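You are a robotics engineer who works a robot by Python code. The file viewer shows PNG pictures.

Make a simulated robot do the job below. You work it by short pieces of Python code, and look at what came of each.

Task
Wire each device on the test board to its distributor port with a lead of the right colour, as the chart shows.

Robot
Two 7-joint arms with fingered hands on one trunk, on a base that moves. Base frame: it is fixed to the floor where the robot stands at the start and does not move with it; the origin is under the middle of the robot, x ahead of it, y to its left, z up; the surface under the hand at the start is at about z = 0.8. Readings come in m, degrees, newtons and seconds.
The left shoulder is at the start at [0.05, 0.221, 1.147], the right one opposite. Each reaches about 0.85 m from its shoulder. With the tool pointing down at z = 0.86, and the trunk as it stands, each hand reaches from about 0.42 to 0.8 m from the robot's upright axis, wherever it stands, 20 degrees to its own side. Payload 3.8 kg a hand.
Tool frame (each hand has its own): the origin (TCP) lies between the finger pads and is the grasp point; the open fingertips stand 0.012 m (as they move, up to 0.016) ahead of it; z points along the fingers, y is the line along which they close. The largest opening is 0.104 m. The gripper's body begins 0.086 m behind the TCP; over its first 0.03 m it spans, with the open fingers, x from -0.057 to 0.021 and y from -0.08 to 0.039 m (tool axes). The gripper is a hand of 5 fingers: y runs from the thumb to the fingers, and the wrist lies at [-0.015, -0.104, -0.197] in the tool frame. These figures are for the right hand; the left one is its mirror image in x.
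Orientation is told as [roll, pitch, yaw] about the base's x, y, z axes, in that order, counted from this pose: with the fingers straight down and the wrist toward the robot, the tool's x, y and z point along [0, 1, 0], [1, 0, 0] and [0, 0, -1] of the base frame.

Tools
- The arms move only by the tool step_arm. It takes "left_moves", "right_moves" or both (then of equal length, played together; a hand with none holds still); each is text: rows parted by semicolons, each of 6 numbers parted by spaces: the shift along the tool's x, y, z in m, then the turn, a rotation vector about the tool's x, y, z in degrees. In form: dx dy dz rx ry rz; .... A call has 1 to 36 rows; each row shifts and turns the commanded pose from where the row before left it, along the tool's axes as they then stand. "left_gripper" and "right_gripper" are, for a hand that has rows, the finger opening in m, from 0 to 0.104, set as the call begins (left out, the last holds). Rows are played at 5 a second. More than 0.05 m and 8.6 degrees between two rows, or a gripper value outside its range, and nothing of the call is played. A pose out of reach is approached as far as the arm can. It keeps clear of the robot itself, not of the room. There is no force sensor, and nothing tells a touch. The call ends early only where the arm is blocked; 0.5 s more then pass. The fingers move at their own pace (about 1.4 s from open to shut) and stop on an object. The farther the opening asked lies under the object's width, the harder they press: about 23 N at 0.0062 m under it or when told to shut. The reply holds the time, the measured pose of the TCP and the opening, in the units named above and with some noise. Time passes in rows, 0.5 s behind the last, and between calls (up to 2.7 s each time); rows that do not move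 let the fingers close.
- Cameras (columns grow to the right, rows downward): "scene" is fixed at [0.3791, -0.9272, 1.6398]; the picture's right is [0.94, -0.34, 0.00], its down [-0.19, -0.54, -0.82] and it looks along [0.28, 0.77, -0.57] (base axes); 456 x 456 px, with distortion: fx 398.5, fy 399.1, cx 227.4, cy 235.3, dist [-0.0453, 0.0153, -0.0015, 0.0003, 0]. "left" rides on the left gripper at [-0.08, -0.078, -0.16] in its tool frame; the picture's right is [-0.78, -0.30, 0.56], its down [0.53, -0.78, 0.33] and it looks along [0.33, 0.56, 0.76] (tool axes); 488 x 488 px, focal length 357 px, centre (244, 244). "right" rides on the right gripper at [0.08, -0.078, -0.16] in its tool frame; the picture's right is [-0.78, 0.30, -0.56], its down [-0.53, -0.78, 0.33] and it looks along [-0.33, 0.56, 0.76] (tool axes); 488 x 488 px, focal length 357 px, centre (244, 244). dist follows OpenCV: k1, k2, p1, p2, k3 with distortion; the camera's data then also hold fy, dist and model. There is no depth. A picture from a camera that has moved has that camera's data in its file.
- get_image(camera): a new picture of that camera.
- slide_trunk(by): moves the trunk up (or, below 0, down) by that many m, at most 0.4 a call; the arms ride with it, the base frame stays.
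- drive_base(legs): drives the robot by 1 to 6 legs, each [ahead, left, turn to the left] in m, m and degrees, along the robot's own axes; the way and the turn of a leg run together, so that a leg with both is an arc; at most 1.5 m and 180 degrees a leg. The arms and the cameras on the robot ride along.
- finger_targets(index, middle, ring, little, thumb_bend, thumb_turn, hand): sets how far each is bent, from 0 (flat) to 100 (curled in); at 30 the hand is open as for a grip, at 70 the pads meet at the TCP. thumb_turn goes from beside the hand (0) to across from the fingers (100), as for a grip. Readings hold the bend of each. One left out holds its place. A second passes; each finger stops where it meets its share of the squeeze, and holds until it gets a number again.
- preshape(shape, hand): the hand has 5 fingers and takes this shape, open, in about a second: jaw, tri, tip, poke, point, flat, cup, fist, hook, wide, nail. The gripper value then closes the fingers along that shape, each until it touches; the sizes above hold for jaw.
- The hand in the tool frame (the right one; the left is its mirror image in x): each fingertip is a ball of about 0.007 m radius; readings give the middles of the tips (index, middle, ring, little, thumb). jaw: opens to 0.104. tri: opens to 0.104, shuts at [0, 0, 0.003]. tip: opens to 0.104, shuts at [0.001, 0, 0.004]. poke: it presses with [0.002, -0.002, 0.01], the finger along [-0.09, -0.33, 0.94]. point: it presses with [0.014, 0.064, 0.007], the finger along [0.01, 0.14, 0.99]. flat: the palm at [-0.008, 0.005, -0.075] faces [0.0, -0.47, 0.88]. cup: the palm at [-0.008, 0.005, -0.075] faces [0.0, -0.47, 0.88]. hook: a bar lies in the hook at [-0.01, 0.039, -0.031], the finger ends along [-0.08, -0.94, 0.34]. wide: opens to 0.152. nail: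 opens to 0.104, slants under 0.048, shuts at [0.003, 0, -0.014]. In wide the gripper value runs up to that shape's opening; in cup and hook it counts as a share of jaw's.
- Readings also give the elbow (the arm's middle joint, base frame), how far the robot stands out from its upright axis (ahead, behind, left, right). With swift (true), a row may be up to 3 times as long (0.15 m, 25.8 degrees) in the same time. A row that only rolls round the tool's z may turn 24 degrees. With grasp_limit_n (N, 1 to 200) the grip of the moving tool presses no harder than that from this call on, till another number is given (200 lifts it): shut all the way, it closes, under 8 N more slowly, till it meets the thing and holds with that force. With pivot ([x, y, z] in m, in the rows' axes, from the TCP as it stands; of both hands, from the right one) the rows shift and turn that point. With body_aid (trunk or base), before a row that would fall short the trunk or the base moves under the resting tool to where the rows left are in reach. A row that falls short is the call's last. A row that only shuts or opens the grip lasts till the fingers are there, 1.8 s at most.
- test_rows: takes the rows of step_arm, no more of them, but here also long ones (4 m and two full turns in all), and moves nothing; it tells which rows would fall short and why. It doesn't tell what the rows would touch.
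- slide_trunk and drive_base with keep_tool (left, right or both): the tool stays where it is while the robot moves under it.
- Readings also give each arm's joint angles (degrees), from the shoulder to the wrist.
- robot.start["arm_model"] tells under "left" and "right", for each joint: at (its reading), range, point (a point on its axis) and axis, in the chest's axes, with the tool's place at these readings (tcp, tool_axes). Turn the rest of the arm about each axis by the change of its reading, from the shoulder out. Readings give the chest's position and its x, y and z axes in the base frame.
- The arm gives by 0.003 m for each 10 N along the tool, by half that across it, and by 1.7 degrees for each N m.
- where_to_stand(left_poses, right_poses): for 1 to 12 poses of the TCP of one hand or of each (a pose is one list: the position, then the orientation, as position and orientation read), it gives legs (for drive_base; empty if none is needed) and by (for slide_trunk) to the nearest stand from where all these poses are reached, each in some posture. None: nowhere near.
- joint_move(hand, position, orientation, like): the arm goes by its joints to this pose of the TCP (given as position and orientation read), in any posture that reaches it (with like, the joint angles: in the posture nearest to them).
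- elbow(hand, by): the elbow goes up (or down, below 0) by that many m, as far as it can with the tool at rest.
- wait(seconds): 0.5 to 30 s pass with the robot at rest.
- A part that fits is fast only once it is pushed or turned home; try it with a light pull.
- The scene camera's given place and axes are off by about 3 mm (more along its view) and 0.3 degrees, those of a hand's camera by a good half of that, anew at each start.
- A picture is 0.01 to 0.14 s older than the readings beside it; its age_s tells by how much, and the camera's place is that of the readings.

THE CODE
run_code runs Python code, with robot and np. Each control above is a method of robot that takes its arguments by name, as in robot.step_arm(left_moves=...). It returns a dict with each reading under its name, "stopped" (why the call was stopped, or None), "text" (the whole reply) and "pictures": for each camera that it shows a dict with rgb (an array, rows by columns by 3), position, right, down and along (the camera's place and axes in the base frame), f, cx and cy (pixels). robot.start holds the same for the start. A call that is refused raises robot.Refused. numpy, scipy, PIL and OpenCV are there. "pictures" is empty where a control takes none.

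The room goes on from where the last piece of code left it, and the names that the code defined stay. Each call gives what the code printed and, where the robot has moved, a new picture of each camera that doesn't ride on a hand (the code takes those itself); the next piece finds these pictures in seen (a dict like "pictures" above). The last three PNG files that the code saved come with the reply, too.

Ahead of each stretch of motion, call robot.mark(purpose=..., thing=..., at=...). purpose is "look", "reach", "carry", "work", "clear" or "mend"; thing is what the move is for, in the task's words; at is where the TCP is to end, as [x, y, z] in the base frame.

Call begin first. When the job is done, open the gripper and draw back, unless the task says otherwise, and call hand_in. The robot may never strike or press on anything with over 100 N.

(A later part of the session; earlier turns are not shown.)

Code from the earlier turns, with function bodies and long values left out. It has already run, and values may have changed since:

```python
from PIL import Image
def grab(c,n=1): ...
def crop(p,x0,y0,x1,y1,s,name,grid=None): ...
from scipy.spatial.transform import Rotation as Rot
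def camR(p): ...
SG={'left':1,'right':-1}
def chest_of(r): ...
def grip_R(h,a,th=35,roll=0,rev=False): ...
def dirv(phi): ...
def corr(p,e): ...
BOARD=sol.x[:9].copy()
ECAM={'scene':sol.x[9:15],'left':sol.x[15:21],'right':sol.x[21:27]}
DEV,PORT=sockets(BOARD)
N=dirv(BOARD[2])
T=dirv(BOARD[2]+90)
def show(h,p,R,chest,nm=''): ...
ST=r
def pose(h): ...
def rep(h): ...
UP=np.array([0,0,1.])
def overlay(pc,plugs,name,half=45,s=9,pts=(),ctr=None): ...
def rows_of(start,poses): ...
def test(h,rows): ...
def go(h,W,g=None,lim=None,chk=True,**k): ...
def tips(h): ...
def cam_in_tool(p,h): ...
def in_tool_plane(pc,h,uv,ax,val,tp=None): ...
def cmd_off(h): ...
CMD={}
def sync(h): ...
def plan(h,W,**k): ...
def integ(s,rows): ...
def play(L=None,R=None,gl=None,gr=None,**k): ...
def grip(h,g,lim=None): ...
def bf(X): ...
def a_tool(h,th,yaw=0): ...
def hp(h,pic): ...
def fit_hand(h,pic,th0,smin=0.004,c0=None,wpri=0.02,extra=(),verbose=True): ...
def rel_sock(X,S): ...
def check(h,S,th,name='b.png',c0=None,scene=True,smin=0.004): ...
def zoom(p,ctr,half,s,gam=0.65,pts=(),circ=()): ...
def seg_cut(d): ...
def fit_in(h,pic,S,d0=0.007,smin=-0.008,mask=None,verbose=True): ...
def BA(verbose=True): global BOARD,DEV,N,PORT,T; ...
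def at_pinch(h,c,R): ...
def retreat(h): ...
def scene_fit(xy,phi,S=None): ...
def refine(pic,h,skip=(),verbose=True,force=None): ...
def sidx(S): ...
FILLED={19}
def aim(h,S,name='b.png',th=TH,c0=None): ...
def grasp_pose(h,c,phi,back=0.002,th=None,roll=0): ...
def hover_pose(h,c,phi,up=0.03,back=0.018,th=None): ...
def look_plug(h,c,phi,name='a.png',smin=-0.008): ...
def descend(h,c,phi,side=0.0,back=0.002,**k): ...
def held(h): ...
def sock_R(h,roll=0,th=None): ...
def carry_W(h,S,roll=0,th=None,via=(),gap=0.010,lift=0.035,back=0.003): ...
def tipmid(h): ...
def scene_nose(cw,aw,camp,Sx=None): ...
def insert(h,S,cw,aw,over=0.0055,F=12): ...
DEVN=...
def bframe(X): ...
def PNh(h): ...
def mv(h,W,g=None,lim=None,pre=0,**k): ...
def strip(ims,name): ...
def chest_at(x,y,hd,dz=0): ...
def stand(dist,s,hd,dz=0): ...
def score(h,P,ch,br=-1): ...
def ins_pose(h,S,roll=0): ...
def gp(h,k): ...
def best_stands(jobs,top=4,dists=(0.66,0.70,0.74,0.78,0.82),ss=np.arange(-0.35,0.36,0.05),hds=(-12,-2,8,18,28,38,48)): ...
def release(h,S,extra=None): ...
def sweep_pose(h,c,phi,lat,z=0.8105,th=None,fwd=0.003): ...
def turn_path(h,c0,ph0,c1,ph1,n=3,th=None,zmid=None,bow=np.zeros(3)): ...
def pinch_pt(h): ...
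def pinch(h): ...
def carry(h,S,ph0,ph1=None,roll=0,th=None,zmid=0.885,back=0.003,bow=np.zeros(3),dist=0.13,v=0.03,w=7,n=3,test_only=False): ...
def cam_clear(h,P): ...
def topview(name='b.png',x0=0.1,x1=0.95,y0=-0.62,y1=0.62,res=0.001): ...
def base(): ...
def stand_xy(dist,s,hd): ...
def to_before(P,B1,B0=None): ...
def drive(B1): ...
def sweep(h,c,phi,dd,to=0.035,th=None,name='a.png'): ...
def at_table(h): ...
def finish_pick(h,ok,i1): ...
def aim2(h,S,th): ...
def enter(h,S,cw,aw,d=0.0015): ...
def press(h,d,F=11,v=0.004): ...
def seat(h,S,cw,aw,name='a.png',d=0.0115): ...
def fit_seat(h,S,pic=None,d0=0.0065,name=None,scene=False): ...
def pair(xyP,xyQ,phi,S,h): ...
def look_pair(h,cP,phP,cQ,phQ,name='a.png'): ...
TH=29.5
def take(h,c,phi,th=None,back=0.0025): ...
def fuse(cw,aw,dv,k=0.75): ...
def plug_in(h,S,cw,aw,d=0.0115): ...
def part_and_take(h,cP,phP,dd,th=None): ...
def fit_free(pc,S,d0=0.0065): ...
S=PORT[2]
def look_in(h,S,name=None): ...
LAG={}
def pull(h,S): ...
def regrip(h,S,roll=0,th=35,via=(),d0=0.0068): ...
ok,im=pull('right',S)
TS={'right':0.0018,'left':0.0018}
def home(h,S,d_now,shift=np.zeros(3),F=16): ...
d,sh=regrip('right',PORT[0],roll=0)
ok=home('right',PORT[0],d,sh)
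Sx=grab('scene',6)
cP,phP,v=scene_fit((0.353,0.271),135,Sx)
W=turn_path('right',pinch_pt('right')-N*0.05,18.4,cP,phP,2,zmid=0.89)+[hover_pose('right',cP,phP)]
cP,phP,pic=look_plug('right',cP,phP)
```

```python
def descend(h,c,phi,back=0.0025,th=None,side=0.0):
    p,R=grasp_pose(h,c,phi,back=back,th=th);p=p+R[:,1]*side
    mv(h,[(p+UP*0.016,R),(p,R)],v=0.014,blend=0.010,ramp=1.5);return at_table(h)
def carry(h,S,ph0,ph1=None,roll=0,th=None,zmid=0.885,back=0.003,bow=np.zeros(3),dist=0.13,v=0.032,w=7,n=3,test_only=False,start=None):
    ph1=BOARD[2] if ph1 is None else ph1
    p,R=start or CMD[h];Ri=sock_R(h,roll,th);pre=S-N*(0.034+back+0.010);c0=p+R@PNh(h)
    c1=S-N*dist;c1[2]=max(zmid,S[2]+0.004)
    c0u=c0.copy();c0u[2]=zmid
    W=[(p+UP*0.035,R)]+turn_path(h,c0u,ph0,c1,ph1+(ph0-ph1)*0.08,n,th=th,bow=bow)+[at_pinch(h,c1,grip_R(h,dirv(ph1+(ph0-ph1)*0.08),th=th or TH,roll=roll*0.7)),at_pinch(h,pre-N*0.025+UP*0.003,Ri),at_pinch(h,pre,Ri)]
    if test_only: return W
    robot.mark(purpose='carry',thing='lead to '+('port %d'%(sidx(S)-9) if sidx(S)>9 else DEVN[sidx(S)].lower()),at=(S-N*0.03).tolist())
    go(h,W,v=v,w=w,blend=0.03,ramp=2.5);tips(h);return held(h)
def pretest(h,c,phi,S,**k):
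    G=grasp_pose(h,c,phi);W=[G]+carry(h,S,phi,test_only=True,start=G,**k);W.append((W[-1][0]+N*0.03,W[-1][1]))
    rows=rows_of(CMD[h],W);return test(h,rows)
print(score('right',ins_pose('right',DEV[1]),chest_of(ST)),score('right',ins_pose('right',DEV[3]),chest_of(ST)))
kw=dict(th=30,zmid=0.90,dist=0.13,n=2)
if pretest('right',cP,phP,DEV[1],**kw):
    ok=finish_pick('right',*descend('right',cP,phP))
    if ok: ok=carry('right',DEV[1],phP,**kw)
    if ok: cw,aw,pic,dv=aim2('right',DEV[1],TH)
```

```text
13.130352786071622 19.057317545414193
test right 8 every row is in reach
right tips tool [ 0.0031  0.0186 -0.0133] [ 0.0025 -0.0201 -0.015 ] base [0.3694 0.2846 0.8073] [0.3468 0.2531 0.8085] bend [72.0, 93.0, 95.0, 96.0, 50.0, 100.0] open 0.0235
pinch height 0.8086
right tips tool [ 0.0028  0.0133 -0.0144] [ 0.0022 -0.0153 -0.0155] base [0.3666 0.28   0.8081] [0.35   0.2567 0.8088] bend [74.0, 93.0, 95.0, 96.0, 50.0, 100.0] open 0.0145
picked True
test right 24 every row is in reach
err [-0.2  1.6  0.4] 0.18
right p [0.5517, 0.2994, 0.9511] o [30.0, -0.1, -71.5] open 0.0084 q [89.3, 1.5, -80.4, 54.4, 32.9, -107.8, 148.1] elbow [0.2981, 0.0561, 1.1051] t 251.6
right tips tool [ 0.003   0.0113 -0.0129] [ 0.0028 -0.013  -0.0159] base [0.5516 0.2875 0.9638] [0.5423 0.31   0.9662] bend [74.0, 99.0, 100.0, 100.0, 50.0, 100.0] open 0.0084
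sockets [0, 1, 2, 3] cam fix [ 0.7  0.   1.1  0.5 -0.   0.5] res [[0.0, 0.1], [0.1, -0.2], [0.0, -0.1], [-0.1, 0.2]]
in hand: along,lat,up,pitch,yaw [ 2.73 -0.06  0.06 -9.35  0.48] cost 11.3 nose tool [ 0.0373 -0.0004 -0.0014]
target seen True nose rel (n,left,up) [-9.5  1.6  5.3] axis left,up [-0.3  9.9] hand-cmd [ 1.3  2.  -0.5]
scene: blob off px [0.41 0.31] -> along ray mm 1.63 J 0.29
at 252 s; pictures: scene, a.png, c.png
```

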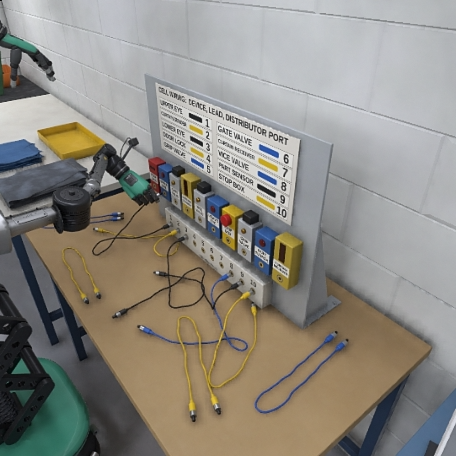

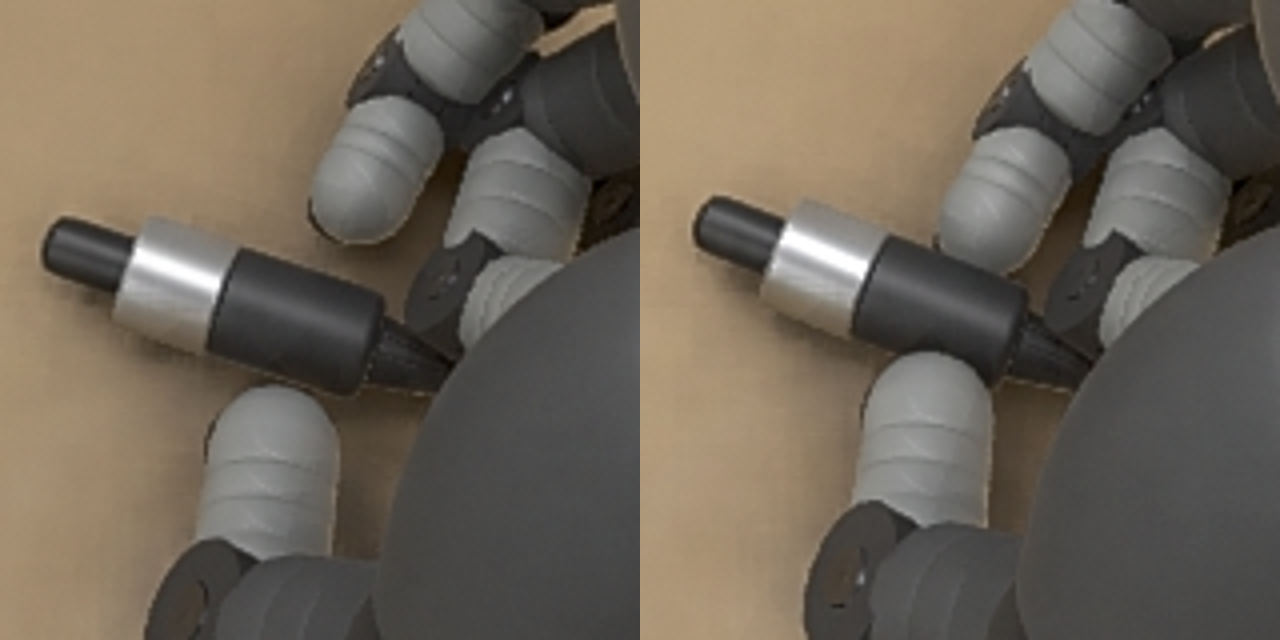

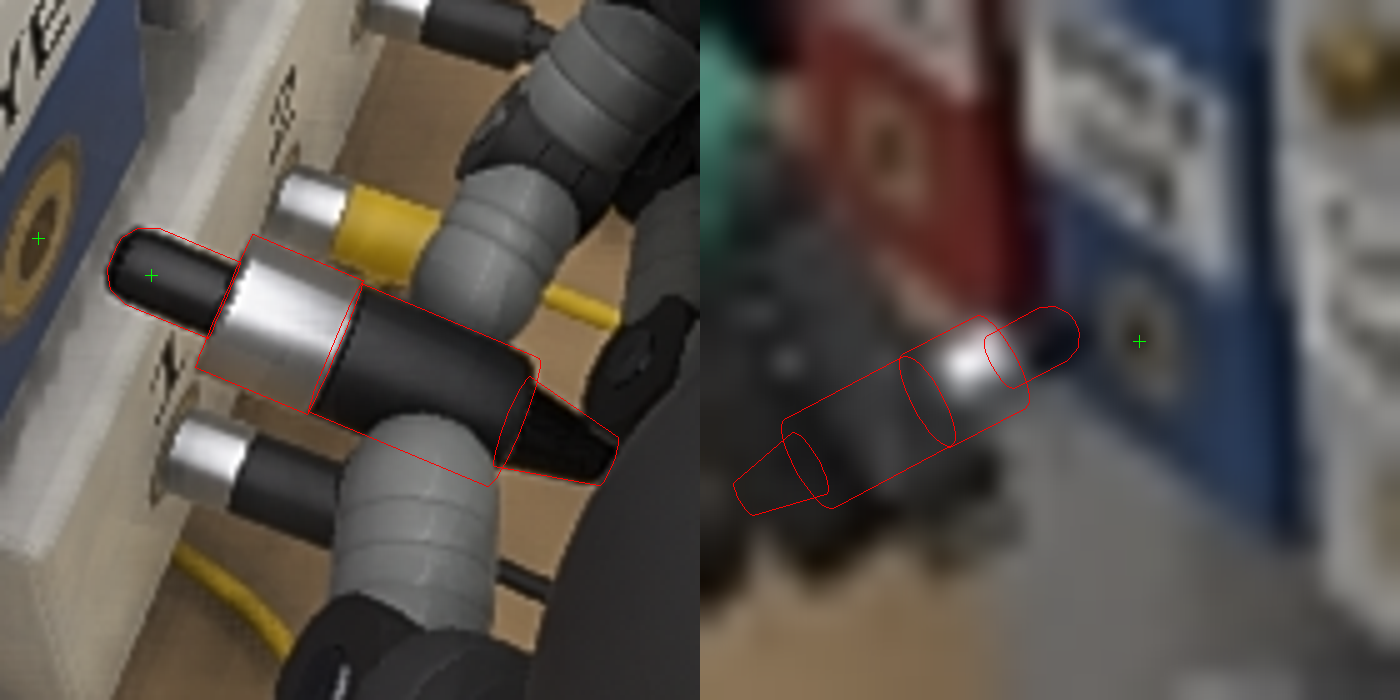

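```python
import inspect
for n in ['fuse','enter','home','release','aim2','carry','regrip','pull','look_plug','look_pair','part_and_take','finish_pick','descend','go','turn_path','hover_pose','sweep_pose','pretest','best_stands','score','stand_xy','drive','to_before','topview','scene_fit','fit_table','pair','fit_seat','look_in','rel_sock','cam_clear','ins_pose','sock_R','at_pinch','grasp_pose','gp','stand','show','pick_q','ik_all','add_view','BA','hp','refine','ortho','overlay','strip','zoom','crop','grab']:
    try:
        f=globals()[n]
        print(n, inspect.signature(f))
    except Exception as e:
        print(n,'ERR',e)
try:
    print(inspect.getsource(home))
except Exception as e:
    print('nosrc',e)
print(cw,aw,dv)
rep() if False else None
print(ST.keys())
```

```text
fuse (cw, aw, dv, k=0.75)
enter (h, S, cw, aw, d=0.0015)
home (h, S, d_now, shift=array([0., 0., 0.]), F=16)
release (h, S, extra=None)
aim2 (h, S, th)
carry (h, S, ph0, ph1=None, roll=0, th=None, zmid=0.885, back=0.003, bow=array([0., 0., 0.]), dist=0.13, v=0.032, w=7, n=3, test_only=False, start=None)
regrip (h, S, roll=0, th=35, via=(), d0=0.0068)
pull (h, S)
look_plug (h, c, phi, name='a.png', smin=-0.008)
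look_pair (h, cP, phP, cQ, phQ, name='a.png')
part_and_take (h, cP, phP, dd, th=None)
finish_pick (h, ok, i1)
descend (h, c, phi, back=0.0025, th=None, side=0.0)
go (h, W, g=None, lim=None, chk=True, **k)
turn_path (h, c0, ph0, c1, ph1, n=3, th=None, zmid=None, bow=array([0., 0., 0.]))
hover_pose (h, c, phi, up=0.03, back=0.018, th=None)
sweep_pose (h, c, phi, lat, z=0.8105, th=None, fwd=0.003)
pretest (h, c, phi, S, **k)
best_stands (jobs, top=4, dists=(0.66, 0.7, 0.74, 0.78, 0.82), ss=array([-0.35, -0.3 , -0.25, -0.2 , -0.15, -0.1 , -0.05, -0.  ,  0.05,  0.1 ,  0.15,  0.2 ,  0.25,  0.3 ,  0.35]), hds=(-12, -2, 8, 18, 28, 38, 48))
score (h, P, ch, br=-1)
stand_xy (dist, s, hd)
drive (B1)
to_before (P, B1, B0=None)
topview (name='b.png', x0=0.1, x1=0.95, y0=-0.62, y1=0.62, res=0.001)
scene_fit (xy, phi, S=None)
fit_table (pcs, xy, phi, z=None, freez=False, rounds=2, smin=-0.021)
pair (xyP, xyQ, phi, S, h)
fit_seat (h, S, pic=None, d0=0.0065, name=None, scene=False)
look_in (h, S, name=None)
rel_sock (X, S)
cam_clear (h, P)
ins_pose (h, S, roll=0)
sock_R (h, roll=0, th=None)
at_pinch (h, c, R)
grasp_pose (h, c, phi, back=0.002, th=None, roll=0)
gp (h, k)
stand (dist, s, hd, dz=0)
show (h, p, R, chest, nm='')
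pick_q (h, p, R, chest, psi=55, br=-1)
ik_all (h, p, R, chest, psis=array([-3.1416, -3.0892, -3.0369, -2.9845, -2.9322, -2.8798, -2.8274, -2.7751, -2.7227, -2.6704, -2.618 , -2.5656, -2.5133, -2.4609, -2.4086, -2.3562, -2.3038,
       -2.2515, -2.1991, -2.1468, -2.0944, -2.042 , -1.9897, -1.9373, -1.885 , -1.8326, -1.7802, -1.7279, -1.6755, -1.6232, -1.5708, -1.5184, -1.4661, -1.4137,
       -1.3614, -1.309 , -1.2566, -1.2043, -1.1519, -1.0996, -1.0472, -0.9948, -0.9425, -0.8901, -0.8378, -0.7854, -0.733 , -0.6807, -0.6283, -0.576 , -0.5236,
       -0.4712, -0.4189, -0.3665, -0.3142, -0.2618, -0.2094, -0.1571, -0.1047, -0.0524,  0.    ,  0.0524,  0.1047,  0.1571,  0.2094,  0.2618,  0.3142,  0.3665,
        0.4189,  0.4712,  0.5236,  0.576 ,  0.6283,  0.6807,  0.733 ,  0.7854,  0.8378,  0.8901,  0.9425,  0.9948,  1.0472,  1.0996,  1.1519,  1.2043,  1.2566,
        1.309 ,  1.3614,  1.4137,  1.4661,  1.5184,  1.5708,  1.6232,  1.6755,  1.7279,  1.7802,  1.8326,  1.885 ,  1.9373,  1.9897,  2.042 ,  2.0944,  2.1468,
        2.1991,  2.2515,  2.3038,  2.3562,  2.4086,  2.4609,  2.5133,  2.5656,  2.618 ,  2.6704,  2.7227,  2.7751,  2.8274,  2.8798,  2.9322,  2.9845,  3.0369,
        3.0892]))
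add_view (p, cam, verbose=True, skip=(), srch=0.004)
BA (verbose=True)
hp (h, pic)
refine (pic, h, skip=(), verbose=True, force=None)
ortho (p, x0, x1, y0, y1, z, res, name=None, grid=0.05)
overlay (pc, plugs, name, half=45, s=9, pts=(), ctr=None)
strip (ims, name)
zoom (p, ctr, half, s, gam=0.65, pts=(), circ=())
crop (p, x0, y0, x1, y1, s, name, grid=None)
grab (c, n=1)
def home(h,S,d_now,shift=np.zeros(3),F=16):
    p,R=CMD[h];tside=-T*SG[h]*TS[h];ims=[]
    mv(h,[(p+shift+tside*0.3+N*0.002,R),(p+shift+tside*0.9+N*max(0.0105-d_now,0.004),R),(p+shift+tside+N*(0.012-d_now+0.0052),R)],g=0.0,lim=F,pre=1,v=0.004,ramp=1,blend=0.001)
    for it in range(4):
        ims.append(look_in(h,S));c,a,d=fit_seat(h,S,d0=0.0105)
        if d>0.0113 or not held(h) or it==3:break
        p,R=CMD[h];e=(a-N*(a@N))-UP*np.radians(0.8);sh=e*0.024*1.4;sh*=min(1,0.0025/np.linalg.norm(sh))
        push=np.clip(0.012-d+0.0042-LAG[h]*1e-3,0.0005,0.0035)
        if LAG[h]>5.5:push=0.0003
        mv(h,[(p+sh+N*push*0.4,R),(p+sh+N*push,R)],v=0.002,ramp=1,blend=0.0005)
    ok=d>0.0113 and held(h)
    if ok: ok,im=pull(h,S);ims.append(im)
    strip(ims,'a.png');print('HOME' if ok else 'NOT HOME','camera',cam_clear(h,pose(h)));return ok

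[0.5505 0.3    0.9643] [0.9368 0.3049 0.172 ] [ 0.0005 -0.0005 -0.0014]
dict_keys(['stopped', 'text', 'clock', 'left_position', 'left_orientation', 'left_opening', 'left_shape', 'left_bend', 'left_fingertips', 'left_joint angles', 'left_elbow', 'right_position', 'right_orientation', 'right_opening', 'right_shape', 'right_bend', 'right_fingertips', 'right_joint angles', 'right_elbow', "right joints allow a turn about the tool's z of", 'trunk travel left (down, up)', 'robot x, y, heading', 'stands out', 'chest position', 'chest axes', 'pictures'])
at 252 s; pictures: none, as the robot has not moved
```

```python
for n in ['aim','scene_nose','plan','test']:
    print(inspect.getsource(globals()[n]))
h='right';S=DEV[1]
cw2,aw2=fuse(cw,aw,dv)
print(rel_sock(cw2+aw2*0.034,S),np.degrees(aw2@T),np.degrees(aw2[2]))
p,R=CMD[h];nose=cw2+aw2*0.034;rv=np.cross(aw2,N)
dR=Rot.from_rotvec(rv*0.7).as_matrix()
W=[(S+N*d+dR@(p-nose),dR@R) for d in (-0.004,0.0015,0.018)]
print(test(h,rows_of(CMD[h],W)))
show(h,W[-1][0],W[-1][1],chest_of(ST));rep(h)
```

```text
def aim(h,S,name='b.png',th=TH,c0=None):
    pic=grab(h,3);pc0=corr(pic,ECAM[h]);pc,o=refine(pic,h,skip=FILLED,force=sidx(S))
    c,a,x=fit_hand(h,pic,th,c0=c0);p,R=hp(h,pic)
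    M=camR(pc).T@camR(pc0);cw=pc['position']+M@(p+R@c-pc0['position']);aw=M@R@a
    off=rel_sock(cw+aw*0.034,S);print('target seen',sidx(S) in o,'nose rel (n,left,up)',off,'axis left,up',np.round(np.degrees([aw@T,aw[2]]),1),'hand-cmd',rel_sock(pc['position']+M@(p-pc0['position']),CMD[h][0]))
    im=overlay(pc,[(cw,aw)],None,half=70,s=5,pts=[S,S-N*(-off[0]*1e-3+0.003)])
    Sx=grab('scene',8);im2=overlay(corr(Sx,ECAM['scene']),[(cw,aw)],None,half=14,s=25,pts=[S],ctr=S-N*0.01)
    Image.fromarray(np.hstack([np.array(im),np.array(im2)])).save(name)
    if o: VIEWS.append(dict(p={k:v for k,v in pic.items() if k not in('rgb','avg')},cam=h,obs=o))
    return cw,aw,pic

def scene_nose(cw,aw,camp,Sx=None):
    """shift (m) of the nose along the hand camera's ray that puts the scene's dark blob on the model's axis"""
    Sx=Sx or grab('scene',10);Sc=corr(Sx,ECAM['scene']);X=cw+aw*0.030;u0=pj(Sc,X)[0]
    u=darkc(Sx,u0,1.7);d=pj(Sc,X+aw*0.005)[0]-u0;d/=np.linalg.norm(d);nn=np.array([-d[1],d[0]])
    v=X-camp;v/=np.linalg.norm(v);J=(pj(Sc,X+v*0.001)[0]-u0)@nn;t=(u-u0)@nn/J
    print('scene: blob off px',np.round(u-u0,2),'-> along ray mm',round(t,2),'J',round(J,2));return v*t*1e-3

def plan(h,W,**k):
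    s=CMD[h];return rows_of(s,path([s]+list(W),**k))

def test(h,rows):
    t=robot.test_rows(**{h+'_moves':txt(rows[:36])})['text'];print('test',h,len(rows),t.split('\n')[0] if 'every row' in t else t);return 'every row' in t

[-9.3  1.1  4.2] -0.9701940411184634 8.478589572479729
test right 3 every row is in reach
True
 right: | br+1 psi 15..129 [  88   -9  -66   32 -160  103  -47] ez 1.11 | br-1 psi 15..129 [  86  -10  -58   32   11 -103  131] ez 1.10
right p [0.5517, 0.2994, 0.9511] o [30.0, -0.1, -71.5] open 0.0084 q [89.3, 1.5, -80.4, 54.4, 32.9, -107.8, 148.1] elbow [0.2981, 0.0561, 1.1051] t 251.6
at 252 s; pictures: scene
```

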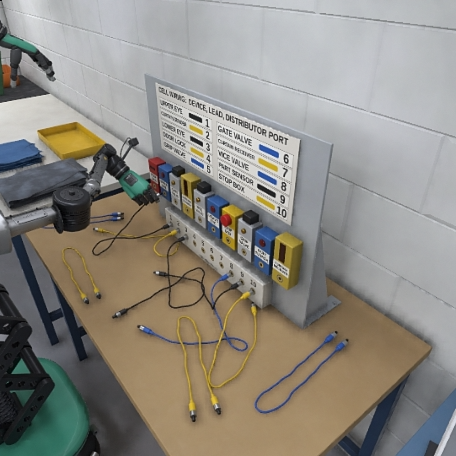

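```python
cw,aw=cw2,aw2
enter(h,S,cw,aw);rep(h)
im=look_in(h,S);im.save('a.png') if hasattr(im,'save') else strip([im],'a.png')
c,a,d=fit_seat(h,S,d0=0.0015,name='b.png')
```

```text
turn share 0.7 camera at seat [-0.0033 -0.3219  1.1364]
right p [0.5598, 0.3017, 0.95] o [23.8, -0.1, -70.7] open 0.0084 q [93.3, -3.0, -84.2, 42.6, 41.0, -104.4, 141.4] elbow [0.2861, 0.0734, 1.124] t 253.0
lag -0.2 tipmid [-35.8   0.4  -0.9] open 0.0084 depth 1.0 yaw,pitch [0.6 5.5] lat -0.1 cost 12.8 tipmid-centre [-2.9  0.9  2.2] nsock 2
at 253 s; pictures: scene, a.png, b.png
```

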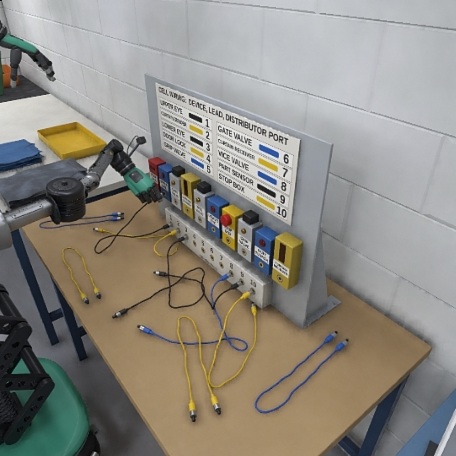

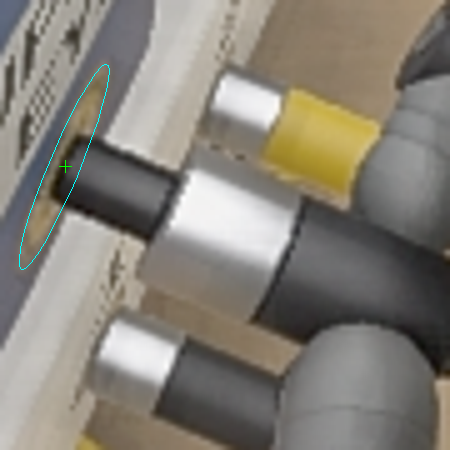

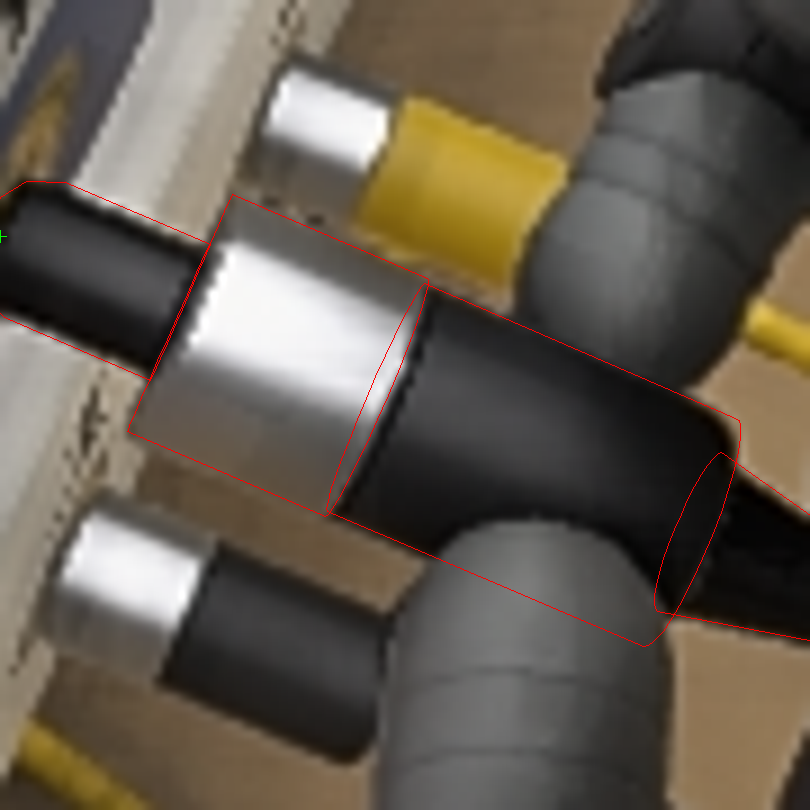

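```python
src=inspect.getsource(home).replace('0.012-d_now+0.0052','0.012-d_now+OV').replace('F=16)','F=16,OV=0.0064)')
exec(src)
def resid(a,k=0.8):
    e=(a-N*(a@N))-UP*np.radians(0.8);return e*0.034*k
sh=resid(a);print(rel_sock(S+sh,S))
ok=home(h,S,0.001,sh);rep(h)
```

```text
[-0.   0.3  2.2]
no sockets seen
lag 7.6 tipmid [-24.4  -0.9   0.4] open 0.0093 no sockets seen
depth 10.5 yaw,pitch [ 2.2 -1. ] lat -0.1 cost 9.7 tipmid-centre [-0.9  0.2  0. ] nsock 0
no sockets seen
lag 7.7 tipmid [-24.4  -0.2   0.4] open 0.0086 no sockets seen
depth 11.0 yaw,pitch [-0.6  4. ] lat -0.8 cost 9.9 tipmid-centre [-2.   0.8  1.5] nsock 0
no sockets seen
lag 8.0 tipmid [-24.5   1.    0.8] open 0.0087 no sockets seen
depth 11.1 yaw,pitch [-0.5  3.8] lat -0.7 cost 9.5 tipmid-centre [-1.6  1.5  2.3] nsock 0
no sockets seen
lag 8.4 tipmid [-24.4   0.8   1.2] open 0.0079 no sockets seen
depth 11.0 yaw,pitch [-0.   2.5] lat -0.5 cost 9.7 tipmid-centre [-1.4  1.4  2.2] nsock 0
NOT HOME camera [ 0.0038 -0.3332  1.1536]
right p [0.5709, 0.3024, 0.9502] o [23.1, 0.2, -72.0] open 0.0079 q [94.0, -9.0, -83.9, 30.1, 40.6, -100.7, 137.5] elbow [0.2692, 0.0978, 1.1303] t 257.4
at 257 s; pictures: scene, a.png
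```

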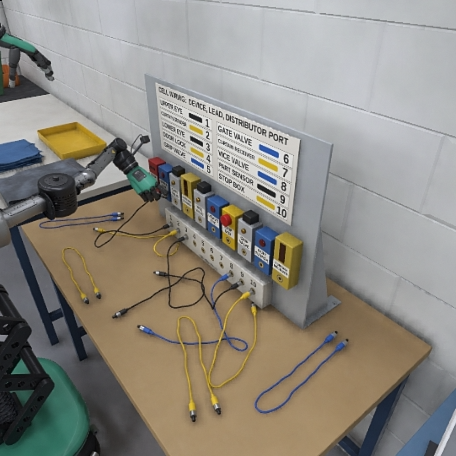

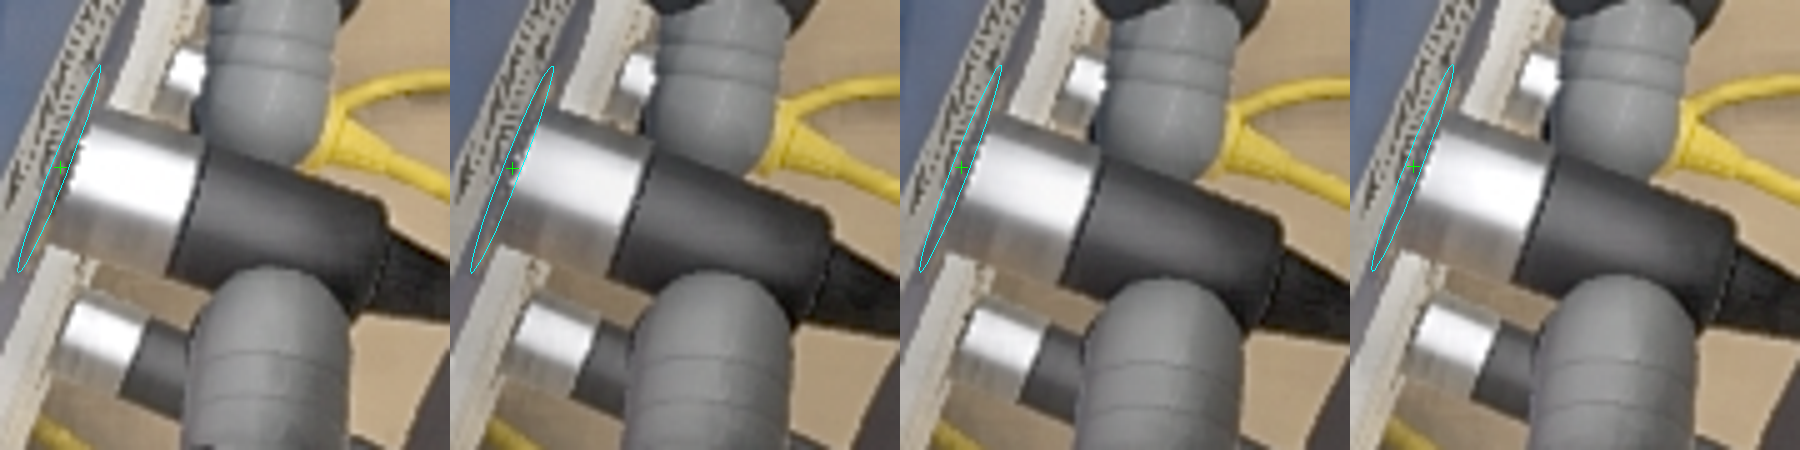

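```python
pic=grab(h,6);pc=corr(pic,ECAM[h])
Image.fromarray(pic['rgb']).resize((976,976),Image.BICUBIC).save('a.png')
z=zoom(pc,S-N*0.003,28,16,gam=0.7,pts=[S]);strip([z],'b.png')
print(rel_sock(pc['position'],S))
```

```text
[-13.7  75.9 164.8]
at 257 s; pictures: a.png, b.png
```

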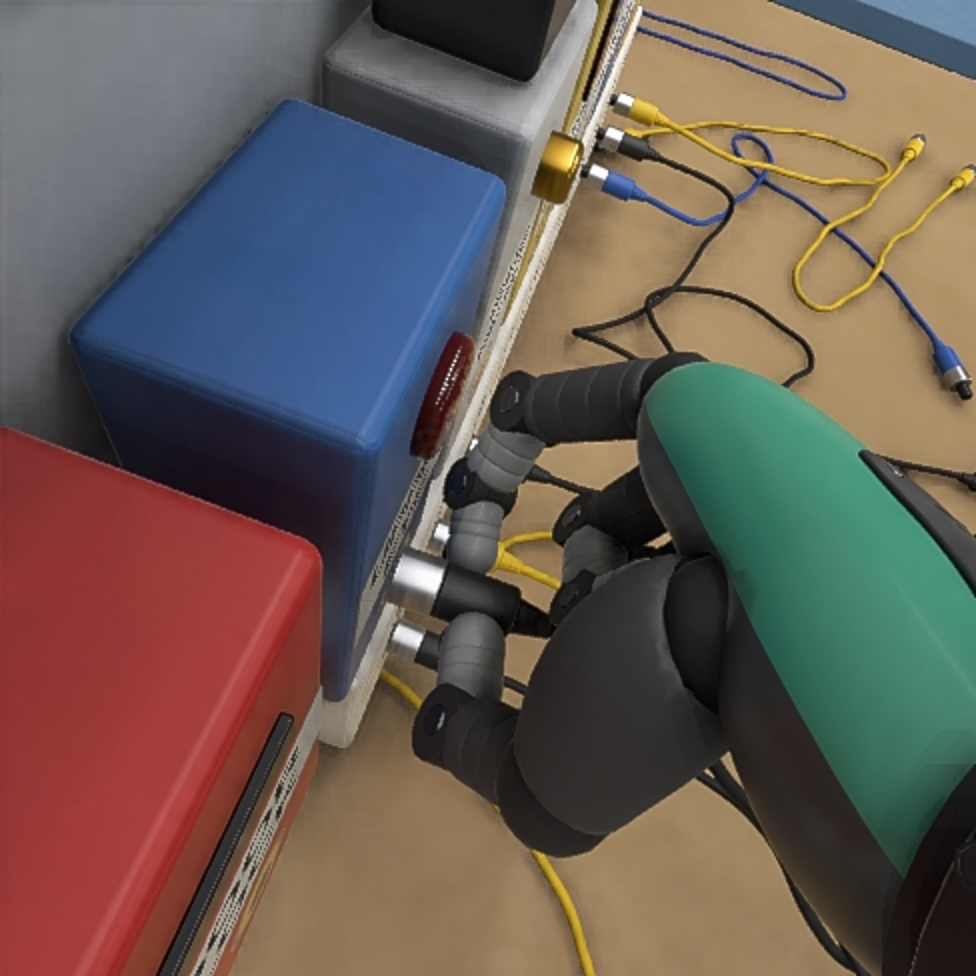

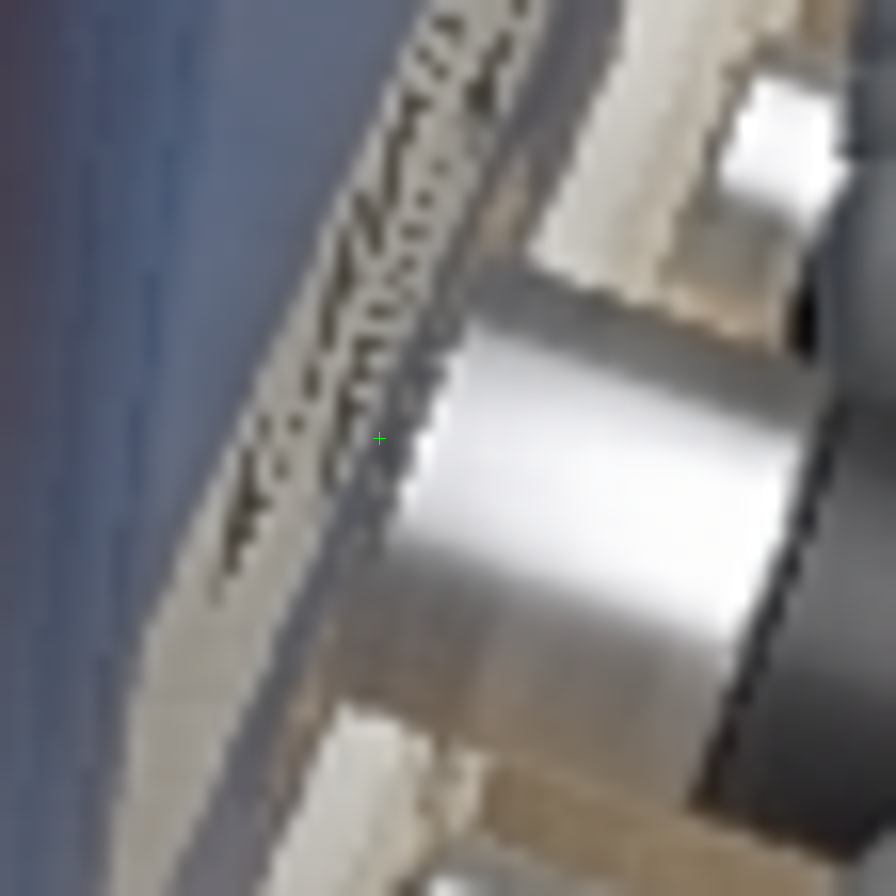

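```python
LAG[h]=7.5
ok,im=pull(h,S);pic=grab(h,4);pc=corr(pic,ECAM[h]);z=zoom(pc,S-N*0.003,28,8,gam=0.7,pts=[S]);strip([im,z],'a.png');print(ok)
```

```text
lag -1.5 tipmid [-29.1   2.2   3.9] open 0.0087 depth 12.0 yaw,pitch [-2.7  3.8] lat 0.0 cost 11.4 tipmid-centre [-7.1  1.2  5.4] nsock 1
Traceback (most recent call last):
  File "code91", line 2, in <module>
    ok,im=pull(h,S);pic=grab(h,4);pc=corr(pic,ECAM[h]);z=zoom(pc,S-N*0.003,28,8,gam=0.7,pts=[S]);strip([im,z],'a.png');print(ok)
                                                                                                 ~~~~~^^^^^^^^^^^^^^^^
  File "code48", line 14, in strip
    def strip(ims,name): Image.fromarray(np.hstack([np.array(i) for i in ims])).save(name)
                                         ~~~~~~~~~^^^^^^^^^^^^^^^^^^^^^^^^^^^^
ValueError: all the input array dimensions except for the concatenation axis must match exactly, but along dimension 0, the array at index 0 has size 450 and the array at index 1 has size 448
at 259 s; pictures: scene
```

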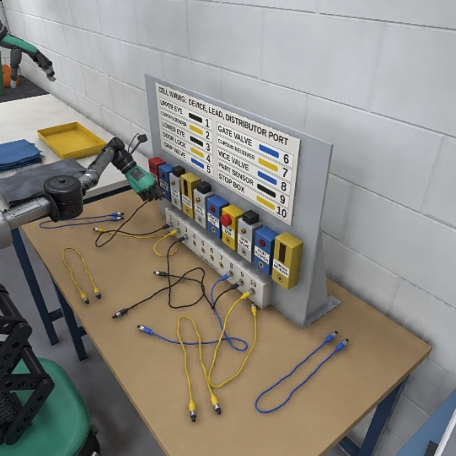

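```python
def strip(ims,name):
    A=[np.array(i) for i in ims];H=max(a.shape[0] for a in A)
    Image.fromarray(np.hstack([np.pad(a,((0,H-a.shape[0]),(0,0),(0,0))) for a in A])).save(name)
strip([im,z],'a.png')
Sx=topview('b.png',x0=0.15,x1=0.75,y0=-0.1,y1=0.62,res=0.0007)
Image.fromarray(pic['rgb']).resize((976,976),Image.BICUBIC).save('c.png')
```

```text
at 259 s; pictures: a.png, b.png, c.png
```

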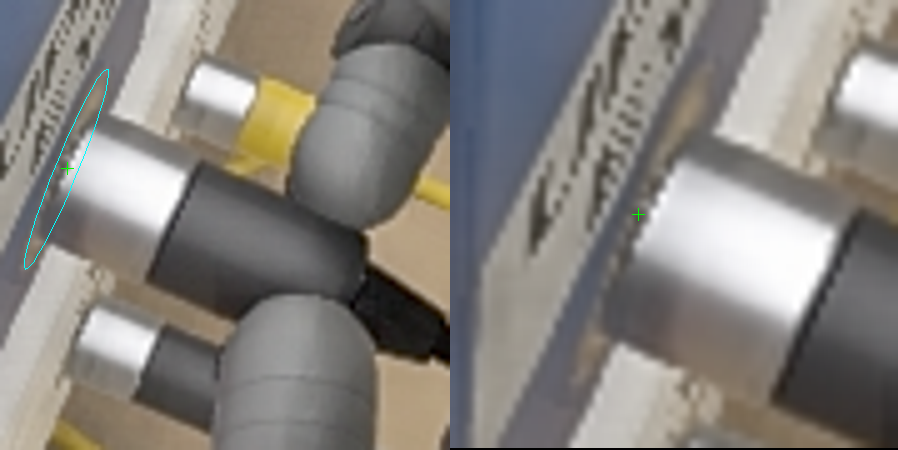

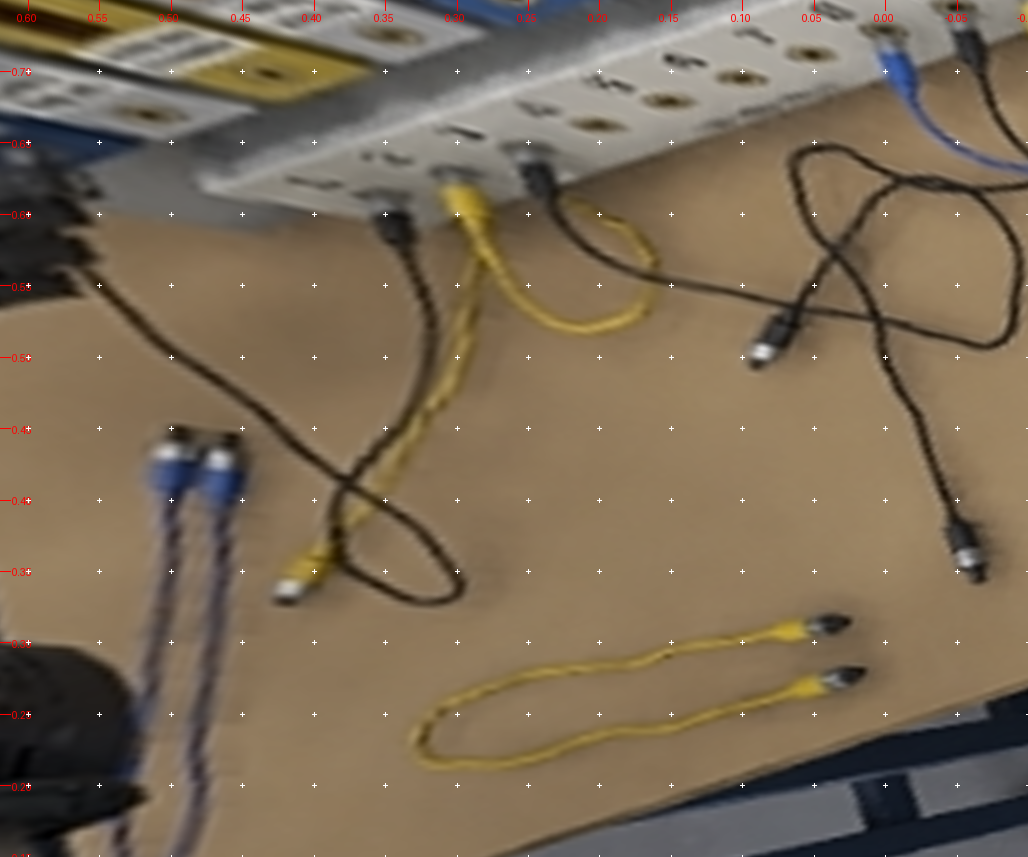

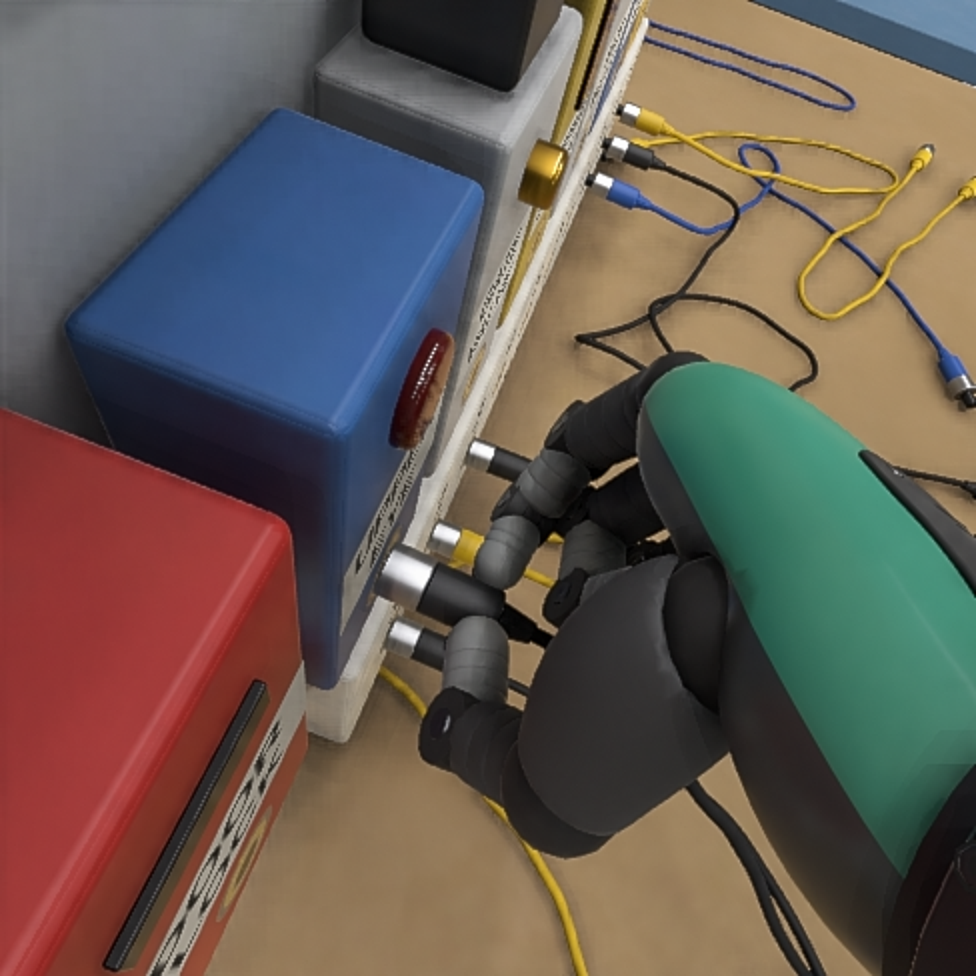

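```python
c,phi,v=scene_fit([0.342,0.412],140,Sx);print(c,phi,v)
ch=chest_of(ST)
show(h,*grasp_pose(h,c,phi),ch,'pick');show(h,*ins_pose(h,DEV[3]),ch,'D4')
print(DEV[3],DEVN[3])
# keep the source of home in a form that is easy to change
def home(h,S,d_now,shift=np.zeros(3),F=16,OV=0.0060):
    p,R=CMD[h];tside=-T*SG[h]*TS[h];ims=[];dev=sidx(S)<10
    mv(h,[(p+shift+tside*0.3+N*0.002,R),(p+shift+tside*0.9+N*max(0.0105-d_now,0.004),R),(p+shift+tside+N*(0.012-d_now+OV),R)],g=0.0,lim=F,pre=1,v=0.004,ramp=1,blend=0.001)
    for it in range(4):
        ims.append(look_in(h,S));c,a,d=fit_seat(h,S,d0=0.0105)
        good=d>0.0113 or (dev and d>0.0102 and LAG[h]>5)
        if good or not held(h) or it==3:break
        p,R=CMD[h];e=(a-N*(a@N))-UP*np.radians(0.8);sh=e*0.024*1.4;sh*=min(1,0.0025/np.linalg.norm(sh))
        push=np.clip(0.012-d+0.0042-LAG[h]*1e-3,0.0005,0.0035)
        if LAG[h]>5.5:push=0.0003
        mv(h,[(p+sh+N*push*0.4,R),(p+sh+N*push,R)],v=0.002,ramp=1,blend=0.0005)
    ok=good and held(h)
    if ok:
        ok,im=pull(h,S);ims.append(im)
        pic=grab(h,4);ims.append(zoom(corr(pic,ECAM[h]),S-N*0.003,25,9,gam=0.7,pts=[S]))
    strip(ims,'a.png');print('HOME' if ok else 'NOT HOME','camera',cam_clear(h,pose(h)));return ok
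```

```text
[0.3542 0.4045 0.8073] 144.98642125902666 3.2445779690709307
pick right: | br+1 psi 27..123 [  56   18  -63   79 -117   48 -157] ez 0.96 | br-1 psi -9..129 [ 56  18 -63  79  63 -48  23] ez 0.96
D4 right: | br+1 psi -9..129 [  80   22  -65   71 -159  107  -44] ez 1.07 | br-1 psi -9..129 [  73   19  -53   71    9 -109  129] ez 1.04
[0.6372 0.1752 0.9648] CURTAIN SENDER
at 259 s; pictures: none, as the robot has not moved
```

```python
release(h,S)
robot.mark(purpose='reach',thing='free plug of the yellow lead in port 2',at=grasp_pose(h,c,phi)[0].tolist())
p0=pinch_pt(h)
W=[at_pinch(h,p0+(c-p0)*s*[1,1,0]+UP*dz,grip_R(h,dirv(18.4+(phi-18.4)*k),th=TH)) for s,k,dz in ((0.3,0.2,0.0),(0.62,0.5,-0.025),(0.86,0.8,-0.085))]+[hover_pose(h,c,phi)]
go(h,W,g=0.023,lim=6,v=0.045,w=8.3,blend=0.05)
c,phi,pic=look_plug(h,c,phi)
```

```text
test right 19 every row is in reach
err [-2.5  1.1  1. ] 0.38
right p [0.3648, 0.3973, 0.8239] o [29.8, 0.1, 55.2] open 0.0236 q [83.8, 24.5, -96.7, 81.3, 88.3, -30.2, 30.5] elbow [0.3232, -0.0616, 1.0736] t 265.2
plug [0.3521 0.4003 0.8073] 142.7 cost 5.2 moved [-2.  -4.2  0. ] -2.3 cmd-hand [ 0.2  1.1 -0.1]
at 265 s; pictures: scene, a.png
```

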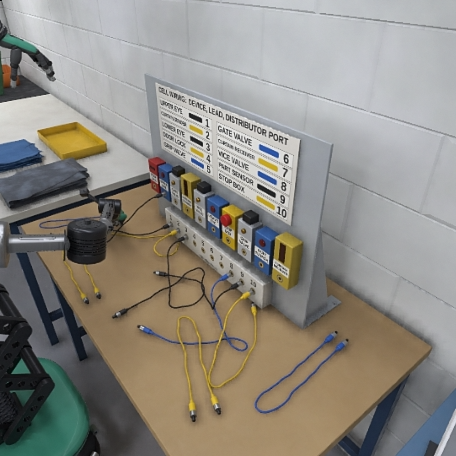

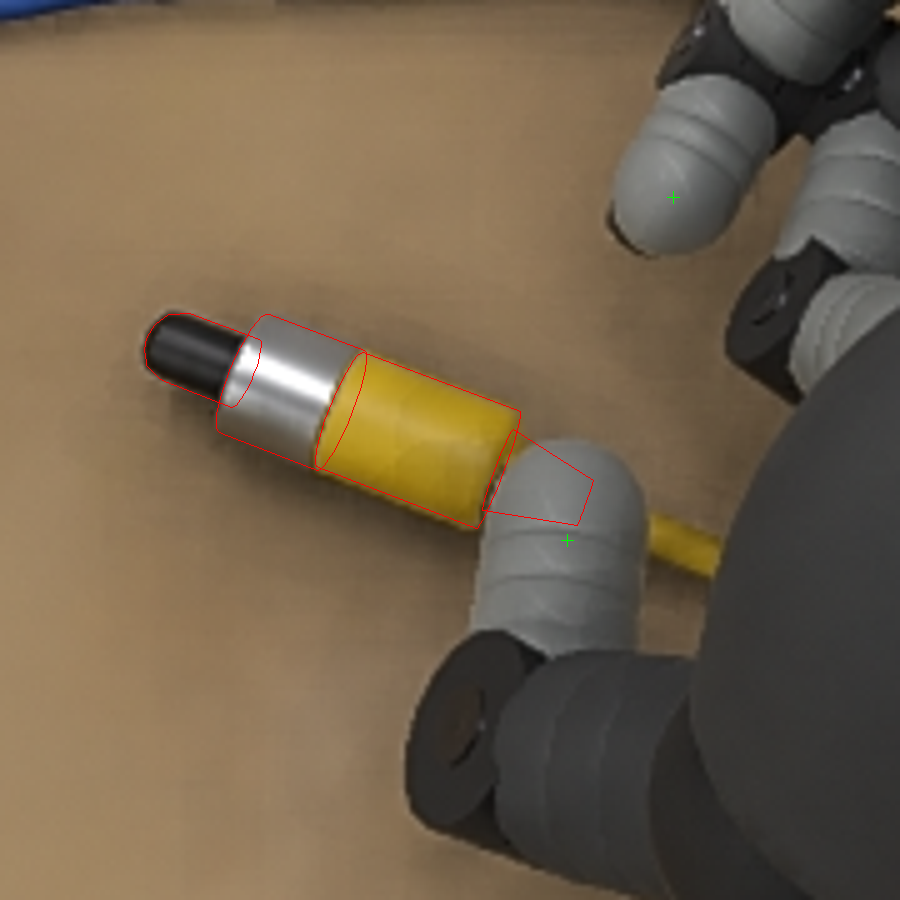

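```python
ok=finish_pick(h,*descend(h,c,phi))
Sx=grab('scene',6);crop(Sx,40,160,240,300,5,'b.png')
```

```text
right tips tool [ 0.0034  0.0191 -0.014 ] [ 0.0028 -0.0202 -0.0149] base [0.3651 0.4176 0.8077] [0.3422 0.3857 0.8082] bend [72.0, 93.0, 95.0, 96.0, 50.0, 100.0] open 0.0241
pinch height 0.8083
right tips tool [ 0.0046  0.0135 -0.0137] [ 0.0031 -0.0159 -0.0151] base [0.3606 0.4137 0.808 ] [0.3444 0.3891 0.8085] bend [74.0, 93.0, 95.0, 96.0, 50.0, 100.0] open 0.0144
picked True
at 267 s; pictures: scene, a.png, b.png
```

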